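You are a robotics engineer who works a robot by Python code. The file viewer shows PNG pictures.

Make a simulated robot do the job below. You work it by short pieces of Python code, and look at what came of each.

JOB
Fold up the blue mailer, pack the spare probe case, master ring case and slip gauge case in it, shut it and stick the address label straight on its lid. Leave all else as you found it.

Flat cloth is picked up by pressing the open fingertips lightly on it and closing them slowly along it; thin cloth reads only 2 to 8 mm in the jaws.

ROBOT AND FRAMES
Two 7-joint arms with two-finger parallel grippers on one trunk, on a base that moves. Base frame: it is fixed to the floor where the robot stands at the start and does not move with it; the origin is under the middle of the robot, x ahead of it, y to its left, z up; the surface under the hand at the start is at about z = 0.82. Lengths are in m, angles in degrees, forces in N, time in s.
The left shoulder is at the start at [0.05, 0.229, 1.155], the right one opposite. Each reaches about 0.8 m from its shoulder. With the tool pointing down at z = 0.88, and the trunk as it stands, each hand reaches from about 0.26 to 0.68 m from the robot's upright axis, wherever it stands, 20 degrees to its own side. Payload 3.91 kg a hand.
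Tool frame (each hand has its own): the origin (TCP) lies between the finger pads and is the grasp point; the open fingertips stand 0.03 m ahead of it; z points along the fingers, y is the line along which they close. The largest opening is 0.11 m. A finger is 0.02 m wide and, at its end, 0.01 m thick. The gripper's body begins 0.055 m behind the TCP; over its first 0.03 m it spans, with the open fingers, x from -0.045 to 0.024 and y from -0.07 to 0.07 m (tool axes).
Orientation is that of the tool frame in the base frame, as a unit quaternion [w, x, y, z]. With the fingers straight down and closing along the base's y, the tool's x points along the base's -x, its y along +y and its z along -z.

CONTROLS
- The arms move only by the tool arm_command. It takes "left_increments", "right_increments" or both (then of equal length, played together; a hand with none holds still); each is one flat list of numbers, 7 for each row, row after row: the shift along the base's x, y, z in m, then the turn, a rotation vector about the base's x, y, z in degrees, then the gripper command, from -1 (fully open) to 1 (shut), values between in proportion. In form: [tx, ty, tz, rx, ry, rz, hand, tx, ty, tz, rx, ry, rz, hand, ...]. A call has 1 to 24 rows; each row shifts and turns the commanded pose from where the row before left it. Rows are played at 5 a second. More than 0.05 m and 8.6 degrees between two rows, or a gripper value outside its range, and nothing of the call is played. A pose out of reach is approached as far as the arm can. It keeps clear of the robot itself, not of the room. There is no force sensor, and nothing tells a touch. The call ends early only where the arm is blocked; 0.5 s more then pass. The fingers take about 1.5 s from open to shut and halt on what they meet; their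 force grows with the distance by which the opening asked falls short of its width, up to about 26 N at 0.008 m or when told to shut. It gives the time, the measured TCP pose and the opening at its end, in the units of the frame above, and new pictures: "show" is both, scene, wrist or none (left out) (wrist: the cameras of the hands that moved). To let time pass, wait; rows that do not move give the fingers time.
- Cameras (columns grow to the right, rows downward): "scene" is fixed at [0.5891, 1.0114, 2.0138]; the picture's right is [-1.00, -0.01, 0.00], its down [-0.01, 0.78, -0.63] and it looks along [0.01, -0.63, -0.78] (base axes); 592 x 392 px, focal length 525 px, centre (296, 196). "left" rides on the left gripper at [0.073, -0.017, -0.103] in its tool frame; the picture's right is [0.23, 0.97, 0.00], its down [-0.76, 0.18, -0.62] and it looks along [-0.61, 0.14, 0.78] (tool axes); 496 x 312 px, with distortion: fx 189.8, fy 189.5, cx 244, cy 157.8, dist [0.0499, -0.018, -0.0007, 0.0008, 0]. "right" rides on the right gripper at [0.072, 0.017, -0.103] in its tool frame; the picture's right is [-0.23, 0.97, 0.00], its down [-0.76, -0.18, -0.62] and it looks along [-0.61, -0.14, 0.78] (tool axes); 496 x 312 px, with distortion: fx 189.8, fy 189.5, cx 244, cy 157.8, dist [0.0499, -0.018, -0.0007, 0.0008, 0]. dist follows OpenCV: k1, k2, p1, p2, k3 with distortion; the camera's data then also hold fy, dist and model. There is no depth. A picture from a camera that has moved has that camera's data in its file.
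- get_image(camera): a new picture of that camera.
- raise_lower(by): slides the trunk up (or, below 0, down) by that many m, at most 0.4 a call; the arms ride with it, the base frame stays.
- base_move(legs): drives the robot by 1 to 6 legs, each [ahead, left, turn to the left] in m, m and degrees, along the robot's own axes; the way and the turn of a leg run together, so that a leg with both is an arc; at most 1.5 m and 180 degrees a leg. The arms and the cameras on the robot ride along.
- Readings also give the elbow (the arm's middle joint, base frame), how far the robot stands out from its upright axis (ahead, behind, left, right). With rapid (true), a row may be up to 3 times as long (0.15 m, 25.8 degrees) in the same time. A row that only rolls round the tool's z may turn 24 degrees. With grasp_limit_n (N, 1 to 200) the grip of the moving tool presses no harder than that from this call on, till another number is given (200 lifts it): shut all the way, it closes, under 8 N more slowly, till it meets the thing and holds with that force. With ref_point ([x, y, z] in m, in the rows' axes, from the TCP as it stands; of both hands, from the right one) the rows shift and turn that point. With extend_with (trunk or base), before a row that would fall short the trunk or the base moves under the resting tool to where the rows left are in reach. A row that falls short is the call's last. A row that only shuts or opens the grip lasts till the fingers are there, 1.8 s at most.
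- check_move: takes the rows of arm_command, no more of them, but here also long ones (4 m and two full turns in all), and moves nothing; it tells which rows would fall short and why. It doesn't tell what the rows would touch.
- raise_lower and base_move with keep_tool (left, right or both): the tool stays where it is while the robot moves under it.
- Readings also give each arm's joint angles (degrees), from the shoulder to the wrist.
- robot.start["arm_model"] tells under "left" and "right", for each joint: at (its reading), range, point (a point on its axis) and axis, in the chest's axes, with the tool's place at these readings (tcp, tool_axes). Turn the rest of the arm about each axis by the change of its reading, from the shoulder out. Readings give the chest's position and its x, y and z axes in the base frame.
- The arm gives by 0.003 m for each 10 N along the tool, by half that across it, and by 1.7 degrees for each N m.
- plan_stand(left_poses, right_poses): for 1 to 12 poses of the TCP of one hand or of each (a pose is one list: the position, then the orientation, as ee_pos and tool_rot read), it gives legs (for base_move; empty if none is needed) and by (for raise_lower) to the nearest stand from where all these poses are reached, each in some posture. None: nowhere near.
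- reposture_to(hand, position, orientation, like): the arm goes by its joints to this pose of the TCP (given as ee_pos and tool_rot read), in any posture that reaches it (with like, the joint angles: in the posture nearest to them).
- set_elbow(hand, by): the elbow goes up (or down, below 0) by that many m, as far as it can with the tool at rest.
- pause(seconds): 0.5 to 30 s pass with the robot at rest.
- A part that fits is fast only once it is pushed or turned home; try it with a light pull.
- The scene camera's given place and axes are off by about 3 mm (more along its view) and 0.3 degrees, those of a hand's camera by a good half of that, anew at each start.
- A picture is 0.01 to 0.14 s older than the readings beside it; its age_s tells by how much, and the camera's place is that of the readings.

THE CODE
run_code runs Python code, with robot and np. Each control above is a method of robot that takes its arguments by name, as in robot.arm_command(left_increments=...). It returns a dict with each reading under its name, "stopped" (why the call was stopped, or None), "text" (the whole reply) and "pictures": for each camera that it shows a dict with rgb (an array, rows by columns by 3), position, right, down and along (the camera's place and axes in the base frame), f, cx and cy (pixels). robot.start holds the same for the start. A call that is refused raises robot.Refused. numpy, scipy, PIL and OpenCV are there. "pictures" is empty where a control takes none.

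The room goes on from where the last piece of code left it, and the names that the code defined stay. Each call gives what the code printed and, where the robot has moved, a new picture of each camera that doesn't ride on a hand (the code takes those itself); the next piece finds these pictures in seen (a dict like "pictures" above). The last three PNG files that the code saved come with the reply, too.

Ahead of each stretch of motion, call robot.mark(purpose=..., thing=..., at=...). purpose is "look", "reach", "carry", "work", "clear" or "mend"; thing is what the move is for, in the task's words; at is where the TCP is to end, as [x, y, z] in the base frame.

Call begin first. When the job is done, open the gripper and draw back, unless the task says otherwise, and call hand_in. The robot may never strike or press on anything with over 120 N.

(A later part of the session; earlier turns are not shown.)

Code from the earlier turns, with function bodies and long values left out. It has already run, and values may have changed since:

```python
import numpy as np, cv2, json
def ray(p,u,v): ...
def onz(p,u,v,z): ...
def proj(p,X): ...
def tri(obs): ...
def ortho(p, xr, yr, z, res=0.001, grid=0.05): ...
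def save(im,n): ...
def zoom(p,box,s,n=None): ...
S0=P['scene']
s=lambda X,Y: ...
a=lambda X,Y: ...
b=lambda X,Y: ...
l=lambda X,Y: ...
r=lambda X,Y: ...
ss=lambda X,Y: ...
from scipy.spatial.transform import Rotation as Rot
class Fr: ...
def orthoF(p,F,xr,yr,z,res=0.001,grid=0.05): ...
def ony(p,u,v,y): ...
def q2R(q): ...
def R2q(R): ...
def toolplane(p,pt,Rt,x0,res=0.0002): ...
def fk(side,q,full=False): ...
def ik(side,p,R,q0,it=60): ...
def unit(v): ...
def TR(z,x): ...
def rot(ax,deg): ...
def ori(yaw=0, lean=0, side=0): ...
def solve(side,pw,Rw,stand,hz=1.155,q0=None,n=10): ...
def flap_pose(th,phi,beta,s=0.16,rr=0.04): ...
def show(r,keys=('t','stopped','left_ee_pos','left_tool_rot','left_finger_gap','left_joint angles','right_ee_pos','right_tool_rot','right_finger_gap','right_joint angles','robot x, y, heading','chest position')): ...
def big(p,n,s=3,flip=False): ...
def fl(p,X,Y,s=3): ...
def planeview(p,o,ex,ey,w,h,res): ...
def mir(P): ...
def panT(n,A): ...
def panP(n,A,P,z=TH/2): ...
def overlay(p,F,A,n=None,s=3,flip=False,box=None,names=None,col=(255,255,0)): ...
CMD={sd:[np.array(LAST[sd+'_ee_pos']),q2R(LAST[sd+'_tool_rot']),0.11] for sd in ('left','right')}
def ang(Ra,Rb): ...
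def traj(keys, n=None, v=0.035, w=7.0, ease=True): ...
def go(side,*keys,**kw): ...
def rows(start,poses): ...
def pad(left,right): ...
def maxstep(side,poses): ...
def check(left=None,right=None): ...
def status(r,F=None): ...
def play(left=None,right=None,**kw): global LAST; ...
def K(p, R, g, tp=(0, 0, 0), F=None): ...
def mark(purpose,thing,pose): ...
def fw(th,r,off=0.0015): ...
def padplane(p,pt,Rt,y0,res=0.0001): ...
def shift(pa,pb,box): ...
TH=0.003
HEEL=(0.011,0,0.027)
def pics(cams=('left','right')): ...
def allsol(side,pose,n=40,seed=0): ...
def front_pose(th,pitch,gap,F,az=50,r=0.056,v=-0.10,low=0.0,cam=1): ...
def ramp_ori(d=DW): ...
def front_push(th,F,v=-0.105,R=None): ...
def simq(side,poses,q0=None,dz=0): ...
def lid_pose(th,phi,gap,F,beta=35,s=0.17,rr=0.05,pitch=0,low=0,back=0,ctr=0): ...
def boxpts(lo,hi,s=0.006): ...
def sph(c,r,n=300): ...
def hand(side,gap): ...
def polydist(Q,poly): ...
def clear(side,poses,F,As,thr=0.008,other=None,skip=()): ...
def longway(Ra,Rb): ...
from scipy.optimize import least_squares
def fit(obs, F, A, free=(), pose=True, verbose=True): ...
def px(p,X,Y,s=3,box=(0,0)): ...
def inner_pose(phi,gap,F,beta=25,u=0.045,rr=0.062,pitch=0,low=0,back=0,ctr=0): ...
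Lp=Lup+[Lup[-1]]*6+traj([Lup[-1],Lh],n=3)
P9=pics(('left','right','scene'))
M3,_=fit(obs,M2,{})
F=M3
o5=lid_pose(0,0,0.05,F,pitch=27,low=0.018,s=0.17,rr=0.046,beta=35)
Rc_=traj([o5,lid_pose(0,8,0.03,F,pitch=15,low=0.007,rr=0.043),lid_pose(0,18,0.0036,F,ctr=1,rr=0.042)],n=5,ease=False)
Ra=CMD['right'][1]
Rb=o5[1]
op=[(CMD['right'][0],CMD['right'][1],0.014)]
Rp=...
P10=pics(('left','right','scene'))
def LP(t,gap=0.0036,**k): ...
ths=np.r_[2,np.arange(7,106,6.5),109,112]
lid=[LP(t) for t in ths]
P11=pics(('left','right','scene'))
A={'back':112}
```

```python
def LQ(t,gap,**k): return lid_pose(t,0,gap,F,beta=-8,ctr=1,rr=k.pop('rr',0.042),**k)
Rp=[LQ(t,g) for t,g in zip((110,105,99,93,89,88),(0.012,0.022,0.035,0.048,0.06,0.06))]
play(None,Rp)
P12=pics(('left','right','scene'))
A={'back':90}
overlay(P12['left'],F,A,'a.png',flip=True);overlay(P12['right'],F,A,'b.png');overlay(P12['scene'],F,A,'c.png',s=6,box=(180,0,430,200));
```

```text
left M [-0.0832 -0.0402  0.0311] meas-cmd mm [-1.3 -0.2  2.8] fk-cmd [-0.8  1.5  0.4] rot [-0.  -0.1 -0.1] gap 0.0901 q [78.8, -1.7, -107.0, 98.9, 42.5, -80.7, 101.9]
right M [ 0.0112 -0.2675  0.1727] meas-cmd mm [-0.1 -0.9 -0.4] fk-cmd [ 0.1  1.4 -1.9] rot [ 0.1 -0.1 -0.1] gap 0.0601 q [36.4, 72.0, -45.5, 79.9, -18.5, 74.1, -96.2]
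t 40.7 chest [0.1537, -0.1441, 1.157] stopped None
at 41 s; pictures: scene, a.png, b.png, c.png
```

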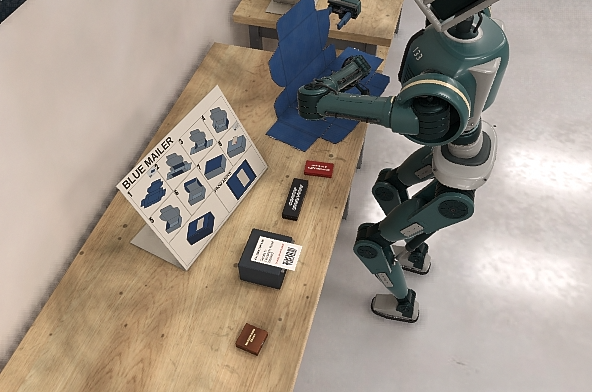

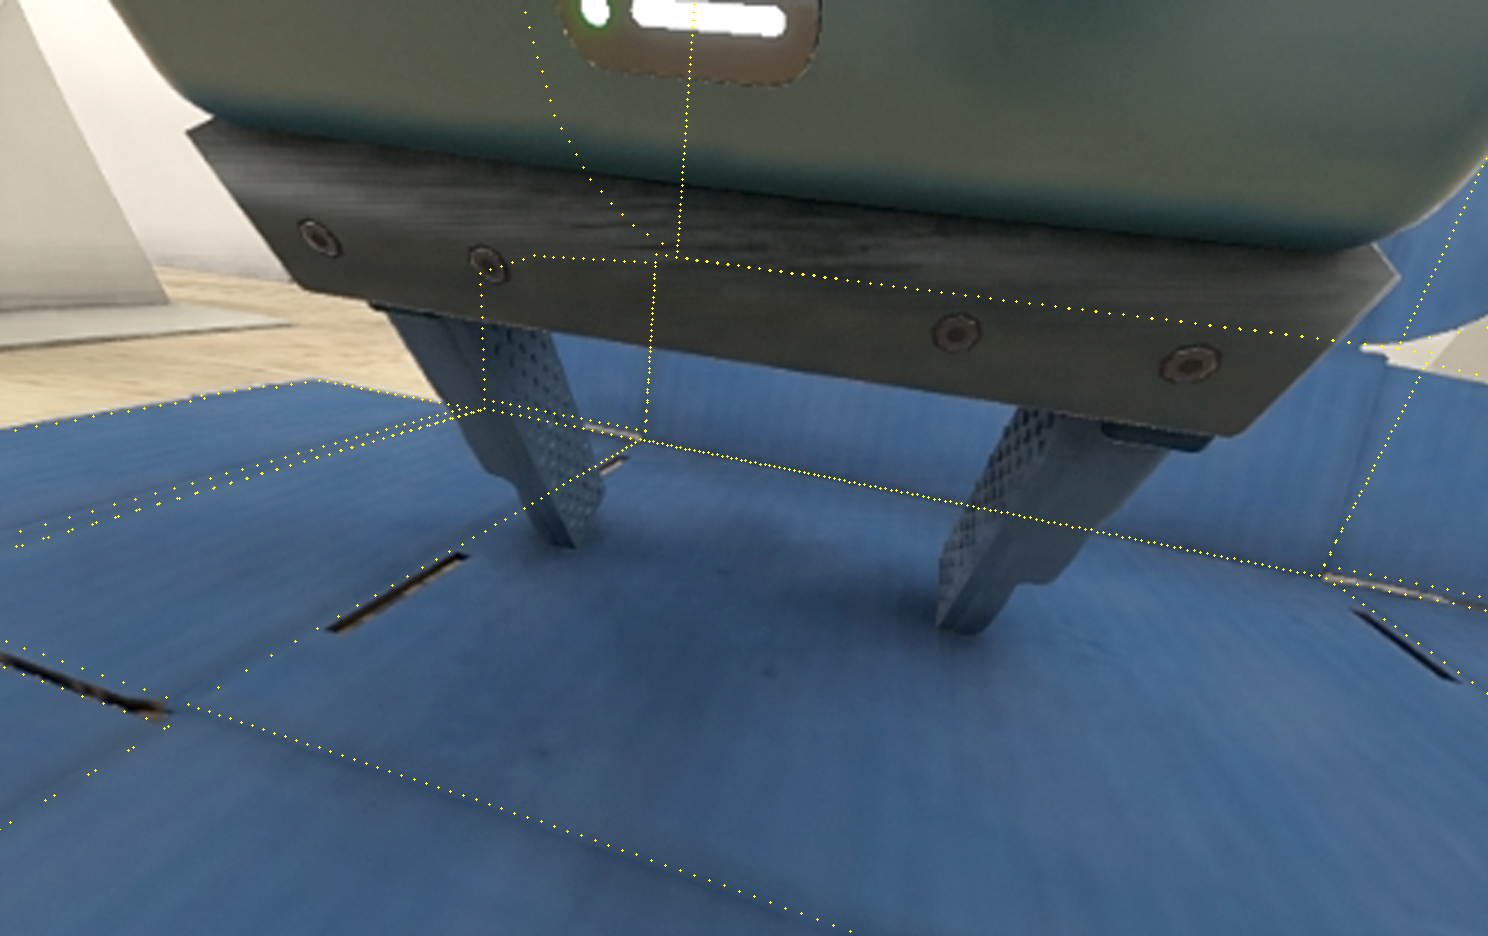

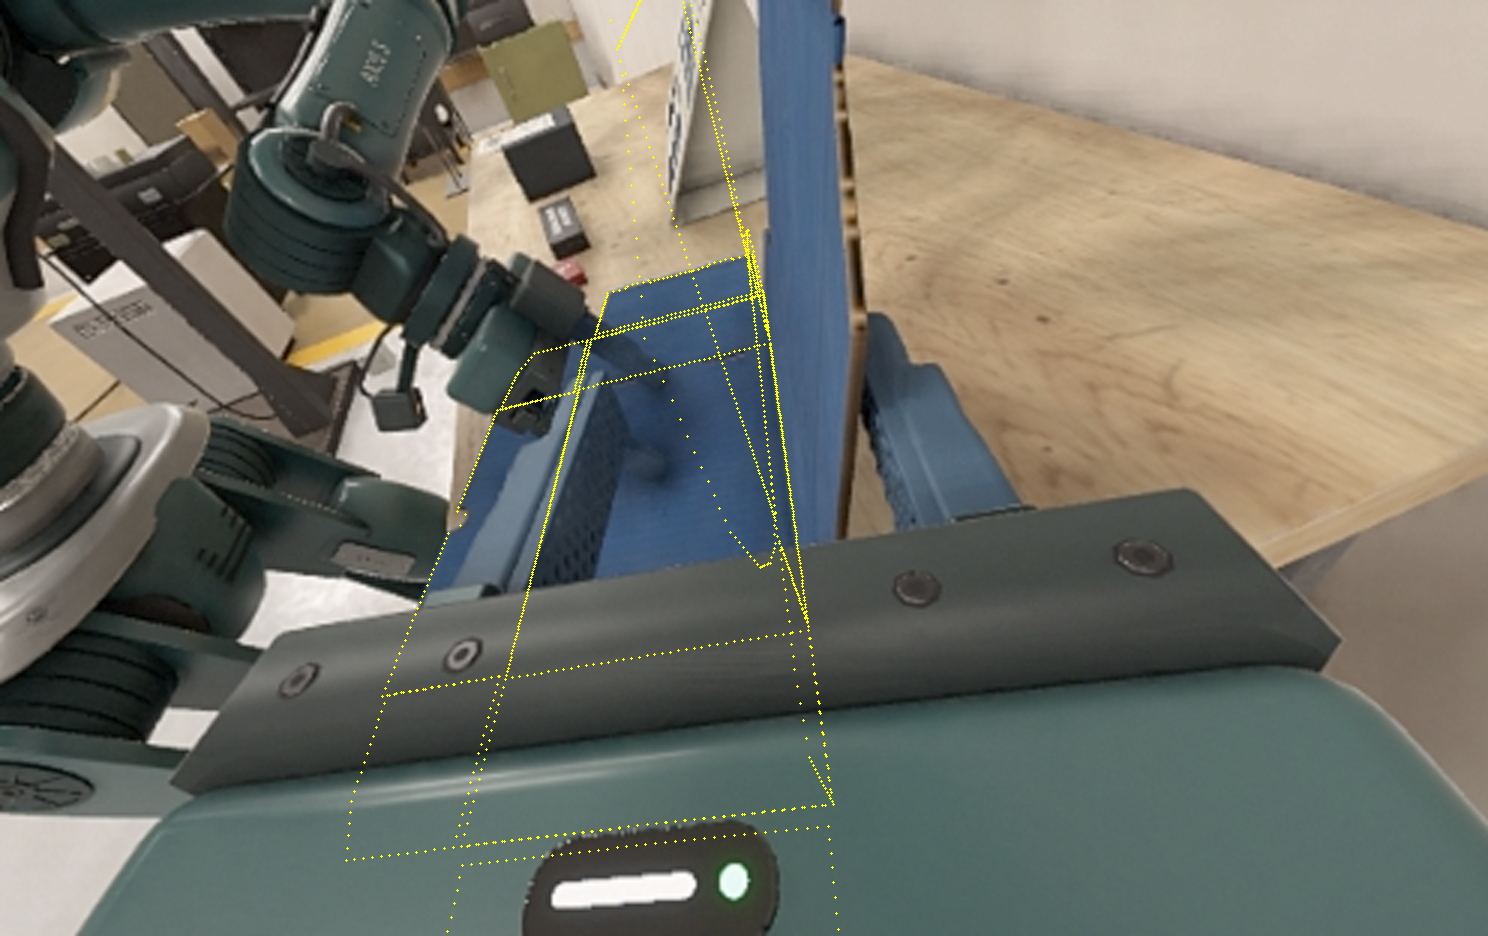

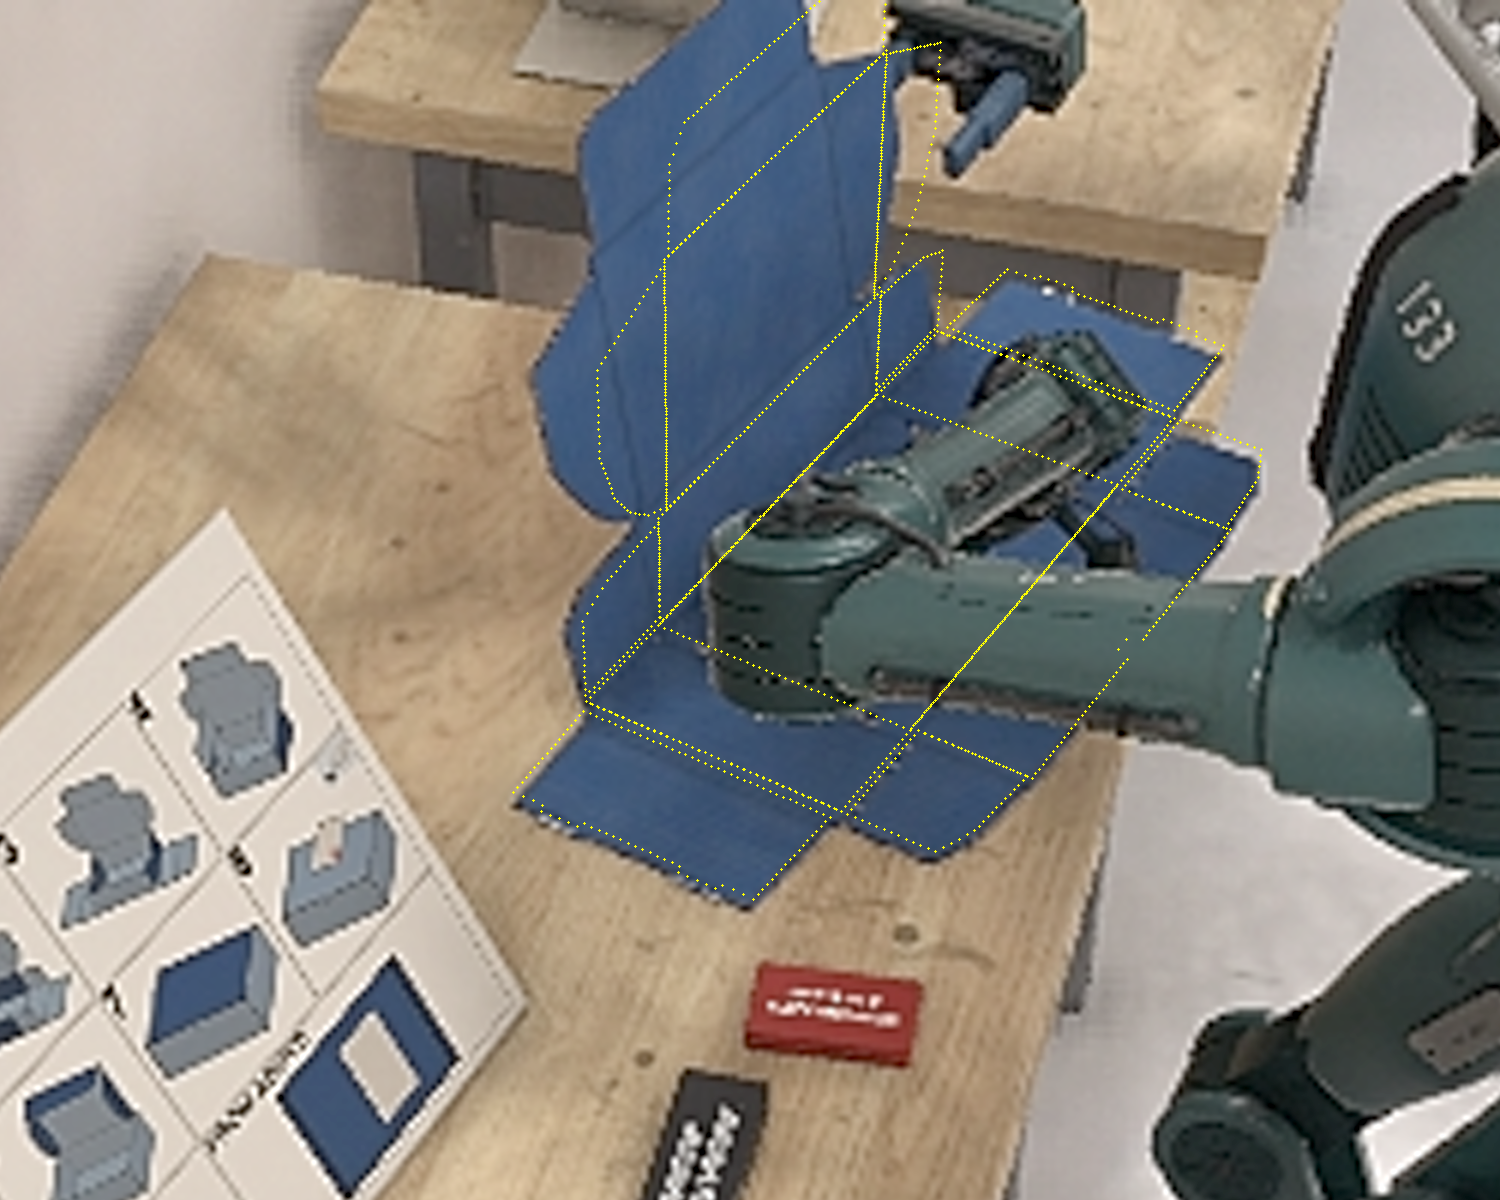

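```python
Rp=[LQ(t,g) for t,g in zip((86,84,83),(0.08,0.1,0.11))]
play(None,Rp)
P13=pics(('left','right','scene'))
A={'back':75}
overlay(P13['left'],F,A,'a.png',flip=True);overlay(P13['right'],F,A,'b.png');overlay(P13['scene'],F,A,'c.png',s=6,box=(180,0,430,200));
```

```text
left M [-0.0832 -0.0402  0.0311] meas-cmd mm [-1.3 -0.2  2.8] fk-cmd [-0.8  1.4  0.4] rot [-0.  -0.1 -0.1] gap 0.0901 q [78.8, -1.7, -107.0, 98.9, 42.5, -80.7, 101.9]
right M [ 0.0261 -0.267   0.172 ] meas-cmd mm [-0.1  0.4  0.1] fk-cmd [-0.2  1.9 -1.9] rot [ 0.1 -0.2 -0.1] gap 0.1098 q [40.1, 68.6, -46.7, 75.0, -20.8, 77.0, -89.9]
t 41.6 chest [0.1537, -0.1441, 1.157] stopped None
at 42 s; pictures: scene, a.png, b.png, c.png
```

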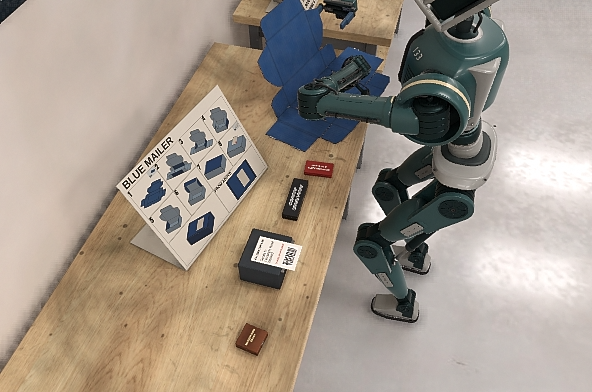

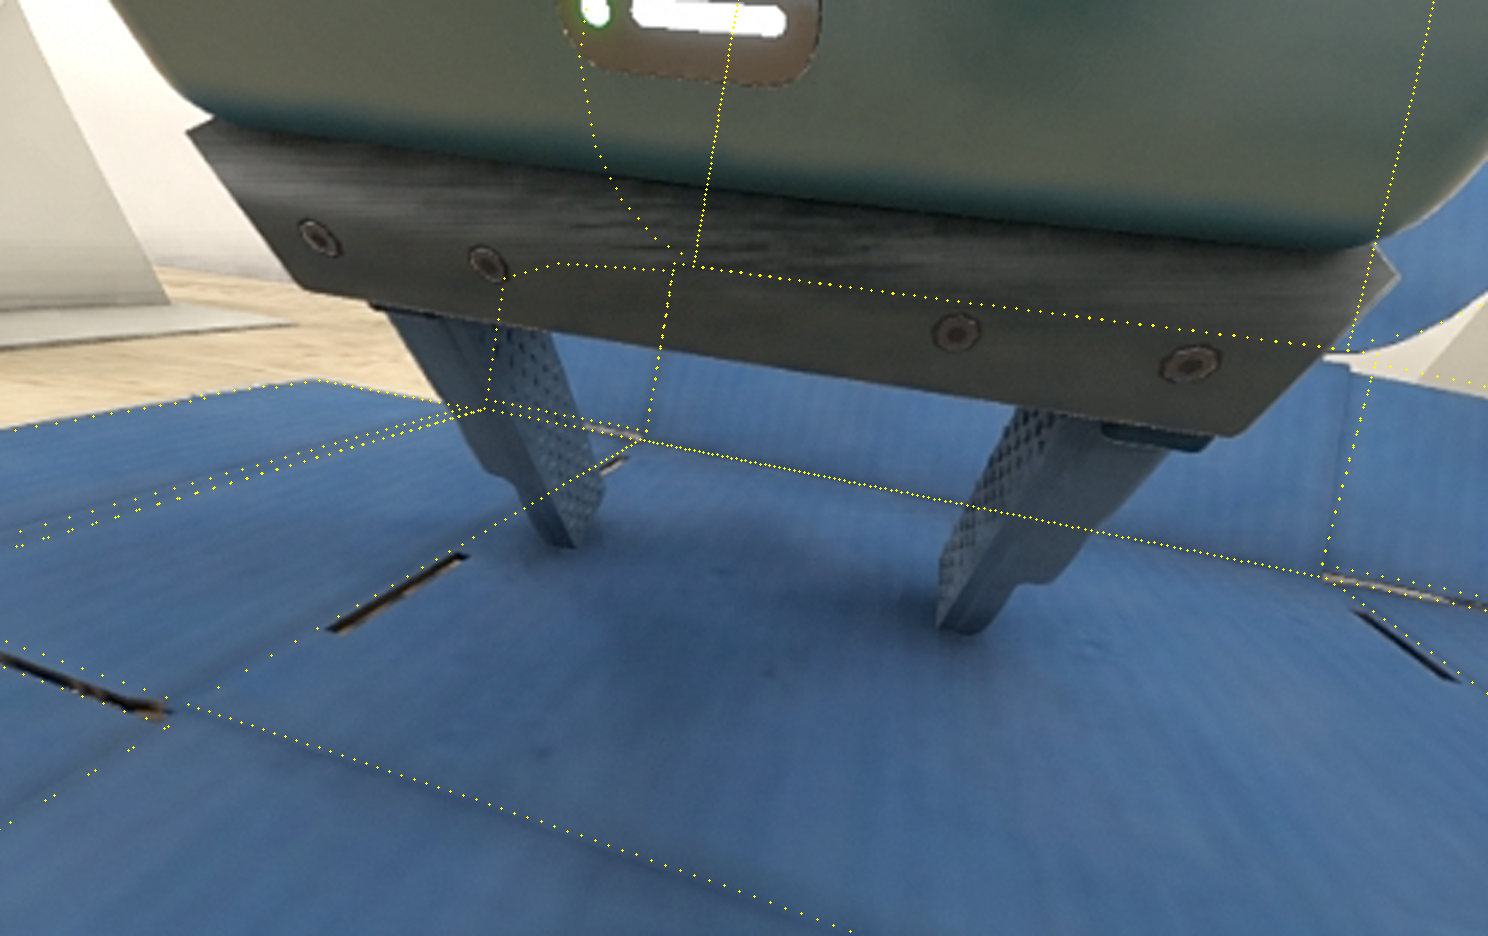

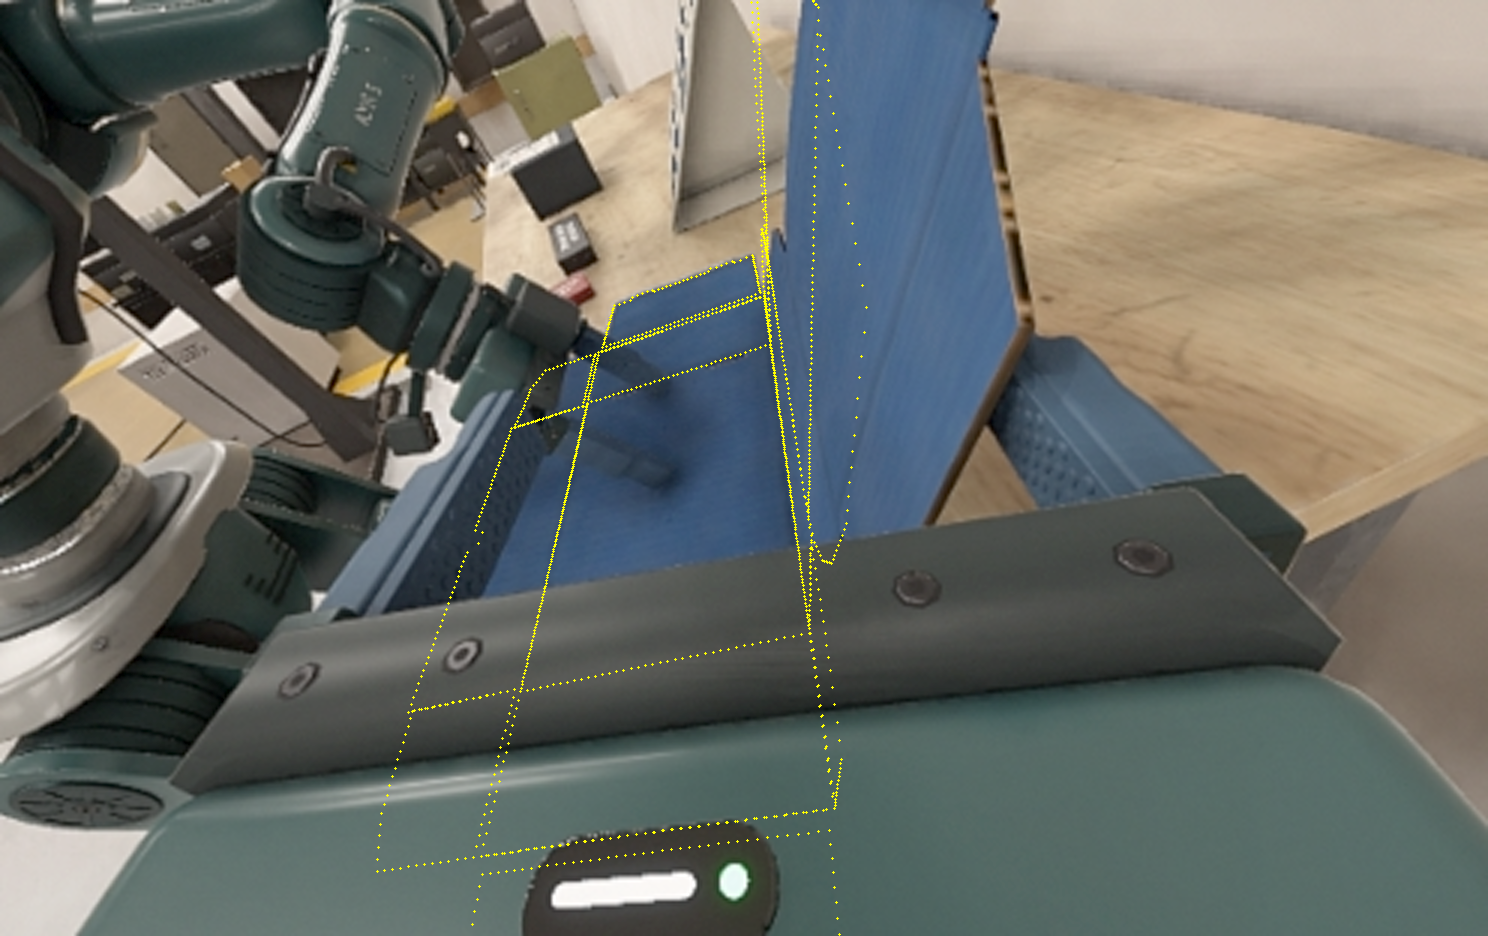

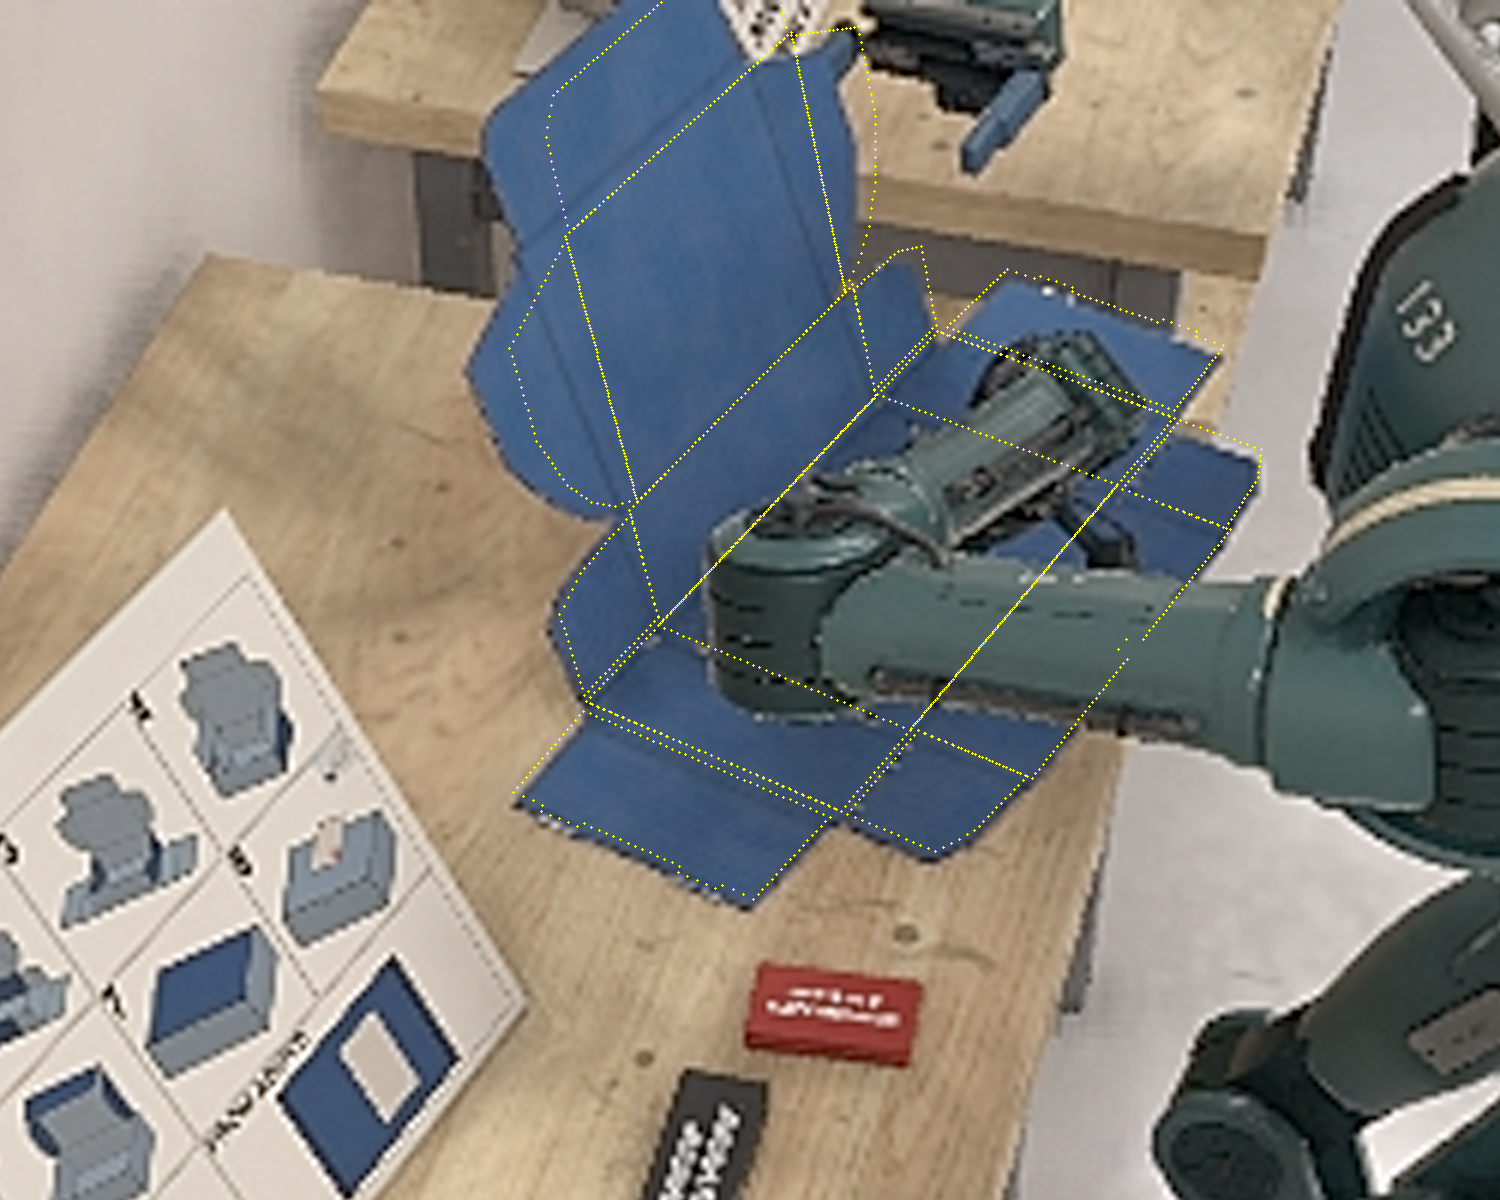

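```python
S=P9['scene']
pts=[((514,805),'iL',(0.076,0.281)),((751,911),'iL',(-0.076,0.281)),((932,862),'eFL',(-0.14,0.2)),((502,679),'eBL',(0.14,0.2)),((312,573),'fL',(0.29,0.179)),((632,263),'fR',(0.29,-0.179)),((860,321),'eBR',(0.14,-0.2)),((1253,461),'eFR',(-0.14,-0.2))]
W=np.array([M3.w(panP(n,{},q,TH))[0] for _,n,q in pts]); U=np.array([px(S,*u,6,(180,0))[1:] for u,_,_ in pts])
def scn(p,x):
    p=dict(p); Rr=Rot.from_rotvec(np.radians(x[:3])).as_matrix()
    for k in ('right','down','along'): p[k]=Rr@S0[k]
    p['position']=S0['position']+x[3:]/1000; return p
s_=least_squares(lambda x:np.r_[((proj(scn(S,x),W)-U)/0.4).ravel(),x[:3]/0.3,x[3:]/4],np.zeros(6)); SC=s_.x; print(SC.round(2),(proj(scn(S,SC),W)-U).round(2).T)
_p=pics
def pics(cams=('left','right','scene')):
    o=_p(cams)
    if 'scene' in o: o['scene']=scn(o['scene'],SC)
    return o
S0c=scn(S0,SC)
L=P13['left'];R=P13['right'];S=scn(P13['scene'],SC)
obs=[(*fl(L,1323,354),'back',(0.157,-0.1145),TH),(*fl(L,1352,369),'eBR',(0.154,-0.123),TH),(*px(R,1032,325),'fR',(0.29,-0.179)),(*px(R,985,62),'fR',(0.316,-0.1145)),(*px(S,467,375,6,(180,0)),'fL',(0.29,0.179)),(*px(S,549,630,6,(180,0)),'eBL',(0.14,0.2)),(*px(S,748,68,6,(180,0)),'lid',(0.318,-0.113)),(*px(S,520,262,6,(180,0)),'lid',(0.318,0.113))]
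_,A=fit(obs,F,{'back':70},('back','lid','fR'),pose=False)
clear('right',[tuple(CMD['right'])],F,A,0.02)
L=P12['left'];R=P12['right'];S=scn(P12['scene'],SC)
fit([(*fl(L,1362,347),'back',(0.157,-0.1145),TH),(*fl(L,1390,362),'eBR',(0.154,-0.123),TH),(*px(R,856,315),'fR',(0.29,-0.179)),(*px(R,841,60),'fR',(0.316,-0.1145)),(*px(S,531,382,6,(180,0)),'fL',(0.29,0.179))],F,{'back':70},('back','lid','fR'),pose=False)
L=P11['left'];R=P11['right']
fit([(*fl(L,1467,369),'back',(0.157,-0.1145),TH),(*px(R,682,368),'fR',(0.29,-0.179)),(*px(R,660,110),'fR',(0.316,-0.1145))],F,{'back':110},('back','lid'),pose=False);
```

```text
[-0.35 -0.24 -0.15 -1.71  7.39  4.73] [[ 0.01  0.41  0.4  -0.35 -0.82  0.7  -0.99  0.64]
 [ 0.26  0.08  0.28  0.17 -0.59 -0.09 -0.45  0.35]]
in M: [-0.0674 -0.0938  0.    ] dyaw -3.11 {'back': np.float64(66.2), 'lid': np.float64(0.3), 'fR': np.float64(3.6)} res mm [0.9 0.1 4.  7.6 1.4 0.3 2.9 1.5]
   right ('f+', 'fR') rows 0 - 0 min (0, 2)
in M: [-0.0674 -0.0938  0.    ] dyaw -3.11 {'back': np.float64(77.8), 'lid': np.float64(1.3), 'fR': np.float64(5.1)} res mm [0.5 0.2 2.3 7.4 1.7]
in M: [-0.0674 -0.0938  0.    ] dyaw -3.11 {'back': np.float64(104.0), 'lid': np.float64(12.7)} res mm [3.2 3.1 7. ]
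at 42 s; pictures: none, as the robot has not moved
```

```python
def LQ(t,gap,beta=-30,s=0.155,rr=0.03): return lid_pose(t,0,gap,F,beta=beta,ctr=1,rr=rr,s=s)
Rh=ori(-90,0,-35)
for v in (0.15,0.17,0.19):
    print(v); clear('left',[K([-0.005,v,0.0],Rh,0.11,HEEL,F)]*3,F,[{'back':100,'lid':8},{'back':125,'lid':8},{'back':145,'lid':8}],0.02,skip=('sL','table','tL','iL','base'))
Lh=K([-0.005,0.185,-0.004],Rh,0.11,HEEL,F)
Lp=go('left',K([-0.012,0.07,0.012],ori(-6,31,-2),0.093,HEEL,F),K([-0.012,0.15,0.045],ori(-50,14,-18),0.11,HEEL,F),K([-0.005,0.185,0.014],Rh,0.11,HEEL,F),Lh,w=8)
clear('left',Lp,F,{'back':66},0.012,[tuple(CMD['right'])])
ths=[85,88,91,94]+list(np.arange(100,136,6.5))+[136,138]
Rp=[LQ(t,np.interp(t,[83,94],[0.11,0.0034]),beta=np.interp(t,[83,115],[-8,-30]),s=np.interp(t,[83,94],[0.17,0.158]),rr=np.interp(t,[83,94],[0.042,0.03])) for t in ths]
clear('right',Rp[3:],F,[{'back':t} for t in ths[3:]],0.02,[Lh],skip=('fR',))
check(Lp,None); check(None,Rp)
for x in simq('right',Rp)[::3]: print(x)
```

```text
0.15
   left ('f+', 'eBL') rows 0 - 2 min (1, -1)
   left ('f-', 'front') rows 0 - 2 min (0, 17)
   left ('f-', 'eFL') rows 0 - 2 min (0, 15)
   left ('body', 'eBL') rows 0 - 1 min (0, 12)
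   left ('body', 'fL') rows 0 - 2 min (1, -1)
   left ('f+', 'back') rows 1 - 2 min (2, 10)
   left ('wrist', 'fL') rows 1 - 1 min (1, 12)
   left ('f-', 'fL') rows 2 - 2 min (2, 3)
0.17
   left ('f+', 'eBL') rows 0 - 2 min (1, -1)
   left ('f-', 'eFL') rows 0 - 2 min (0, 15)
   left ('body', 'eBL') rows 0 - 0 min (0, 19)
   left ('body', 'fL') rows 1 - 2 min (1, 2)
   left ('f-', 'fL') rows 2 - 2 min (2, 16)
0.19
   left ('f+', 'eBL') rows 0 - 2 min (1, -1)
   left ('f-', 'eFL') rows 0 - 2 min (0, 15)
   left ('f+', 'base') rows 0 - 1 min (0, 2)
   left ('f+', 'sL') rows 0 - 14 min (14, -1)
   left ('f+', 'table') rows 0 - 14 min (14, 0)
   left ('f-', 'base') rows 0 - 1 min (0, 2)
   left ('f-', 'table') rows 0 - 14 min (14, 0)
   left ('f-', 'sL') rows 13 - 14 min (14, -1)
   left ('f+', 'tL') rows 14 - 14 min (14, 8)
   left ('f-', 'tL') rows 14 - 14 min (14, 8)
   right ('f+', 'lid') rows 0 - 8 min (2, 10)
   right ('f-', 'lid') rows 0 - 8 min (2, 10)
15 rows {'left': (np.float64(0.0173), np.float64(7.54))}
every row is in reach
12 rows {'right': (np.float64(0.0186), np.float64(7.89))}
every row is in reach
(array([ 39.,  70., -47.,  78., -21.,  75., -91.]), 0.0, array([-0.28, -0.49,  0.25]))
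(array([ 35.,  77., -46.,  89., -23.,  66., -99.]), 0.0, array([-0.3 , -0.51,  0.27]))
(array([  25.,   95.,  -48.,  111.,  -19.,   42., -121.]), 0.0001, array([-0.36, -0.53,  0.35]))
(array([  44.,  101.,  -81.,  122.,    4.,   30., -169.]), 0.0001, array([-0.39, -0.53,  0.37]))
at 42 s; pictures: scene
```

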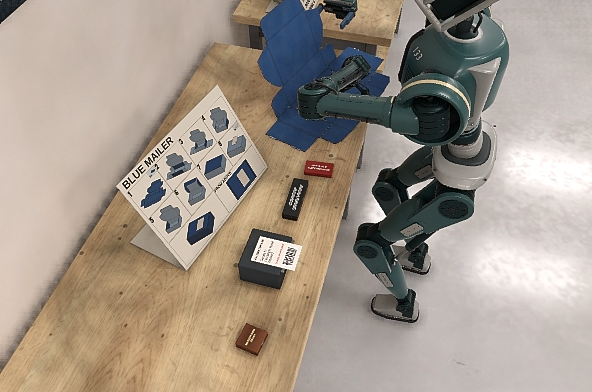

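```python
Rh=ori(-90,0,-14)
Lh=K([-0.003,0.232,-0.002],Rh,0.11,HEEL,F)
clear('left',[Lh]*3,F,[{'back':100,'lid':8},{'back':125,'lid':8},{'back':145,'lid':8}],0.02,skip=('table','tL','iL'))
Lp=go('left',K([-0.012,0.07,0.014],ori(-6,31,-1),0.093,HEEL,F),K([-0.012,0.17,0.04],ori(-50,14,-8),0.11,HEEL,F),K([-0.003,0.232,0.014],Rh,0.11,HEEL,F),Lh,w=8)
clear('left',Lp,F,{'back':66},0.012,[tuple(CMD['right'])],skip=('table',))
mark('reach','blue mailer side wall',Lh)
play(Lp,None)
P14=pics()
A={'back':66}
overlay(P14['left'],F,A,'a.png',flip=True);overlay(P14['right'],F,A,'b.png');
```

```text
left ('f+', 'eBL') rows 0 - 2 min (2, 14)
   left ('f+', 'sL') rows 0 - 2 min (0, 11)
   left ('f-', 'sL') rows 0 - 2 min (0, 11)
   left ('f+', 'base') rows 0 - 0 min (0, 4)
   left ('f+', 'sL') rows 0 - 14 min (0, 10)
   left ('f-', 'base') rows 0 - 1 min (0, 2)
   left ('f+', 'iL') rows 13 - 14 min (14, -1)
   left ('f-', 'iL') rows 13 - 14 min (14, -1)
   left ('f+', 'tL') rows 14 - 14 min (14, 4)
   left ('f-', 'sL') rows 14 - 14 min (14, 11)
   left ('f-', 'tL') rows 14 - 14 min (14, 4)
left M [-0.0591  0.1349  0.0312] meas-cmd mm [-1.   1.   4.3] fk-cmd [-0.5  2.2  0.2] rot [ 0.2  0.1 -0.1] gap 0.1078 q [86.5, 28.9, -107.4, 93.5, 95.0, -60.4, -40.4]
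right M [ 0.0257 -0.2671  0.1718] meas-cmd mm [-0.5  0.3 -0.1] fk-cmd [-0.2  1.7 -4.3] rot [-0.  -0.2  0.1] gap 0.1098 q [39.9, 68.5, -46.8, 74.8, -20.8, 77.0, -90.3]
t 45.1 chest [0.1522, -0.1435, 1.1597] stopped None
at 45 s; pictures: scene, a.png, b.png
```

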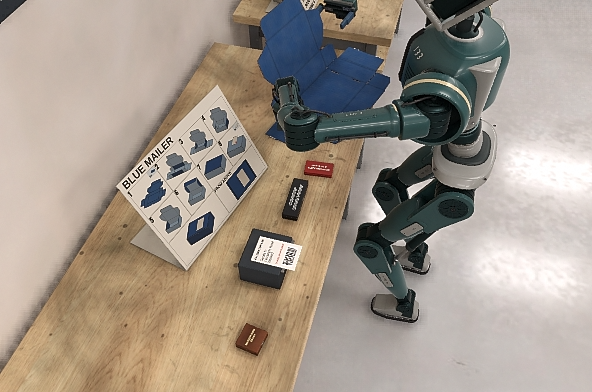

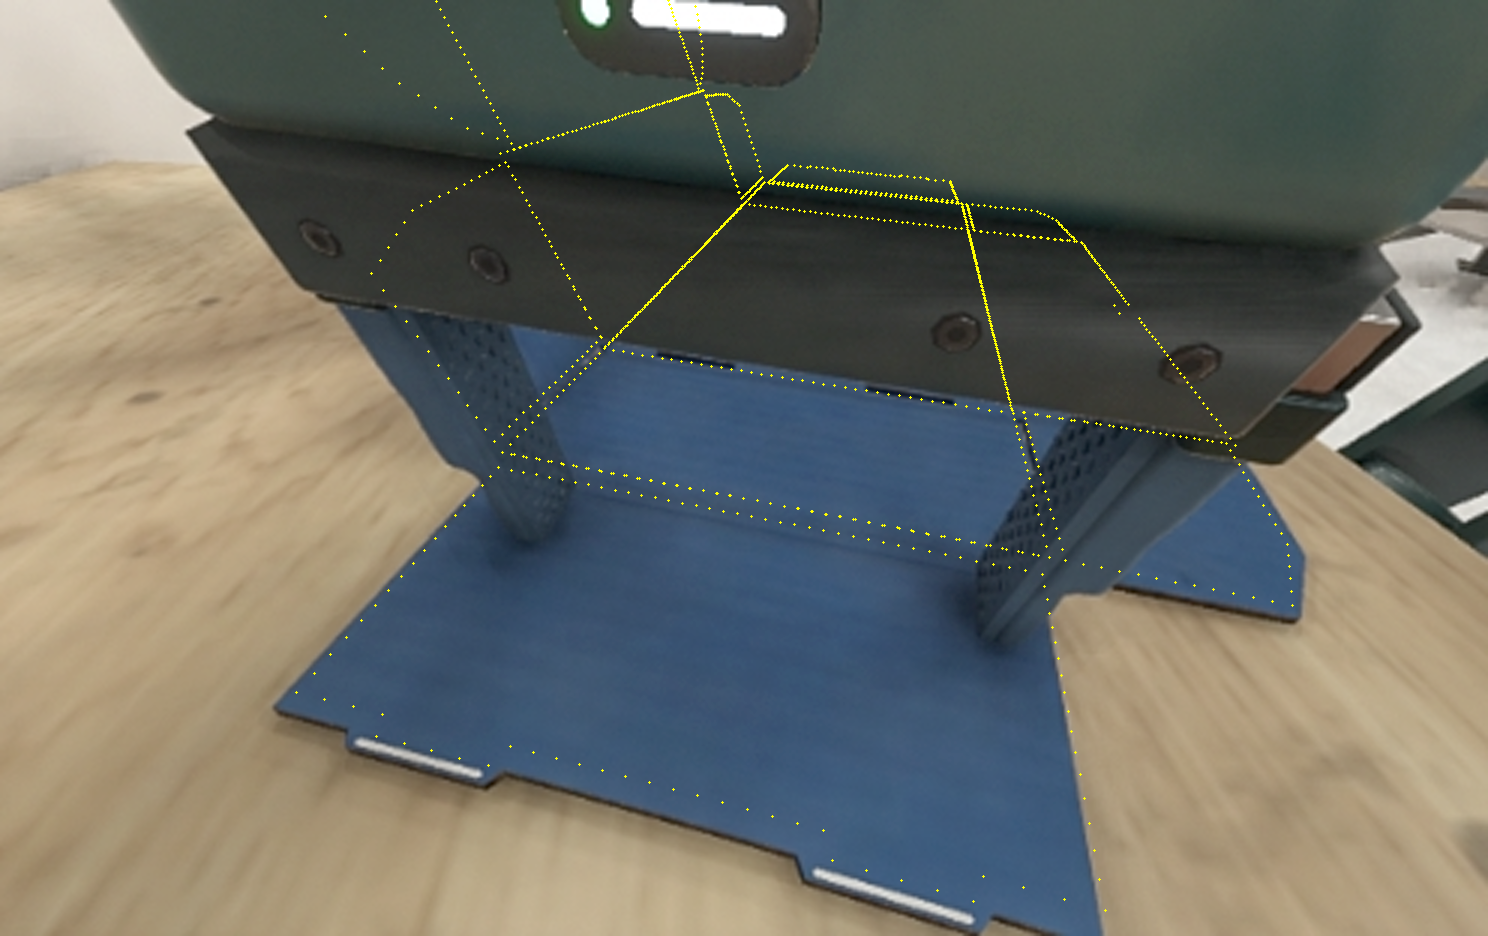

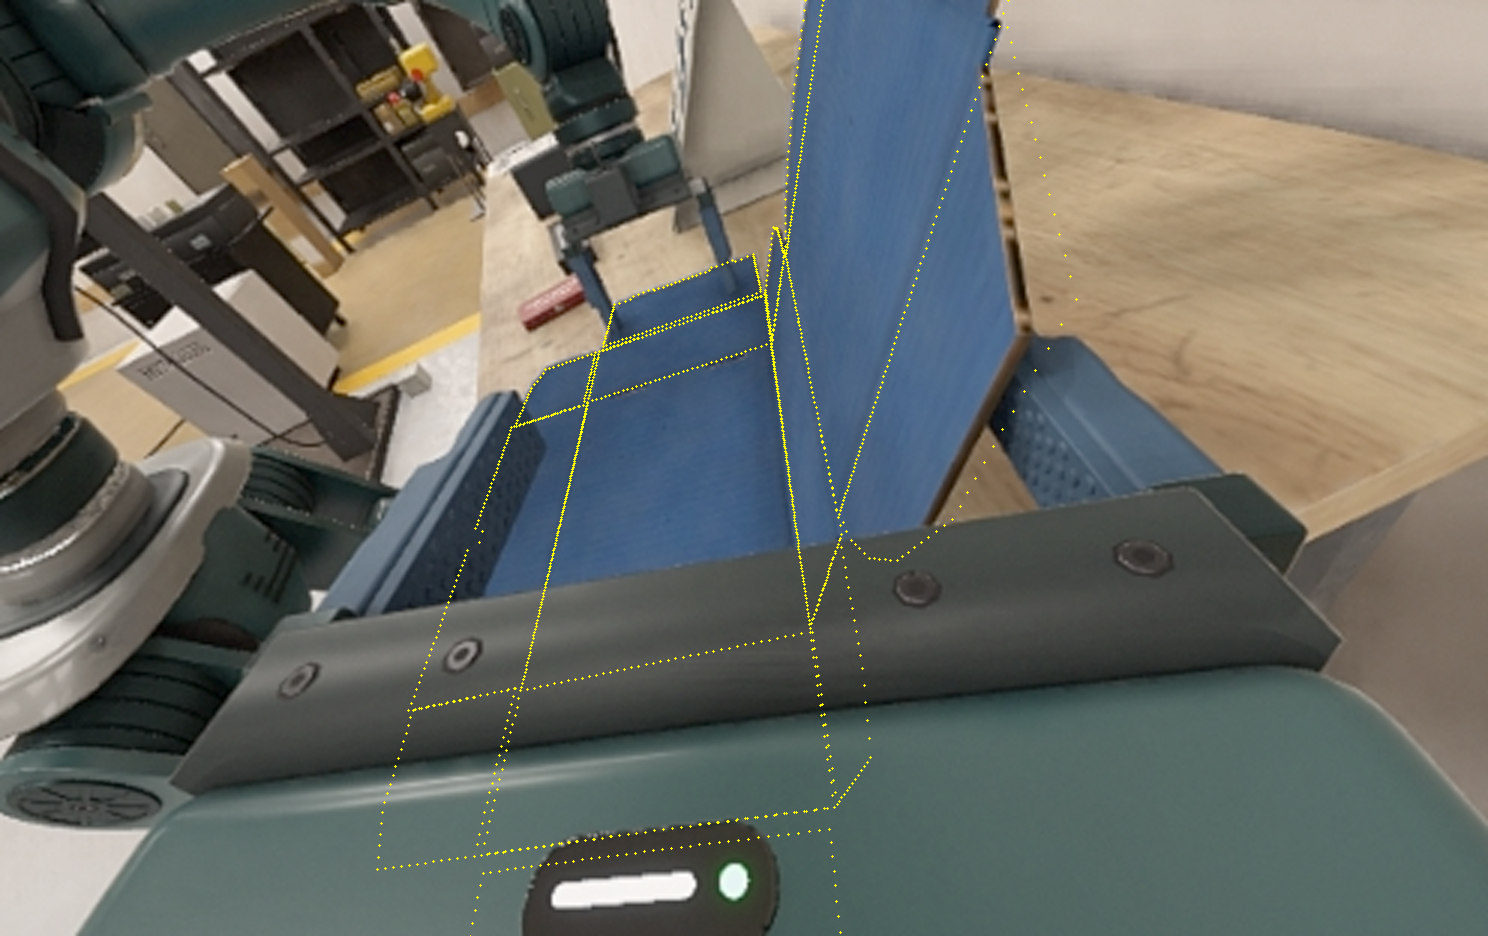

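```python
ths=[85,88,91,94]+list(np.arange(100,136,6.5))+[136,138]
Rp=[LQ(t,np.interp(t,[83,94],[0.11,0.0034]),beta=np.interp(t,[83,115],[-8,-30]),s=np.interp(t,[83,94],[0.17,0.158]),rr=np.interp(t,[83,94],[0.042,0.03])) for t in ths]
ths=[84,86,88,90,92,94,97]+list(np.arange(102,136,6.2))+[136.5,138]
Rp=[LQ(t,np.interp(t,[83,94],[0.1,0.0034]),beta=np.interp(t,[83,115],[-8,-30]),s=np.interp(t,[83,94],[0.17,0.158]),rr=np.interp(t,[83,94],[0.042,0.03])) for t in ths]
mark('work','blue mailer back wall',Rp[-1])
play(None,Rp)
P15=pics()
A={'back':138}
overlay(P15['left'],F,A,'a.png',flip=True);overlay(P15['right'],F,A,'b.png');overlay(P15['scene'],F,A,'c.png',s=6,box=(180,0,430,200));
```

```text
left M [-0.059   0.1346  0.0312] meas-cmd mm [-1.   0.7  4.3] fk-cmd [-0.3  1.6  5.6] rot [ 0.1  0.1 -0.3] gap 0.1078 q [87.0, 29.0, -107.1, 93.8, 95.4, -60.9, -40.5]
right M [-0.1162 -0.2467  0.1118] meas-cmd mm [-0.5 -0.5  0.6] fk-cmd [0.1 1.6 1.4] rot [ 0.5 -0.3 -0.3] gap 0.0042 q [74.8, 103.0, -111.8, 123.4, 0.1, 29.0, -174.1]
t 48.9 chest [0.1526, -0.1433, 1.1536] stopped None
at 49 s; pictures: scene, a.png, b.png, c.png
```

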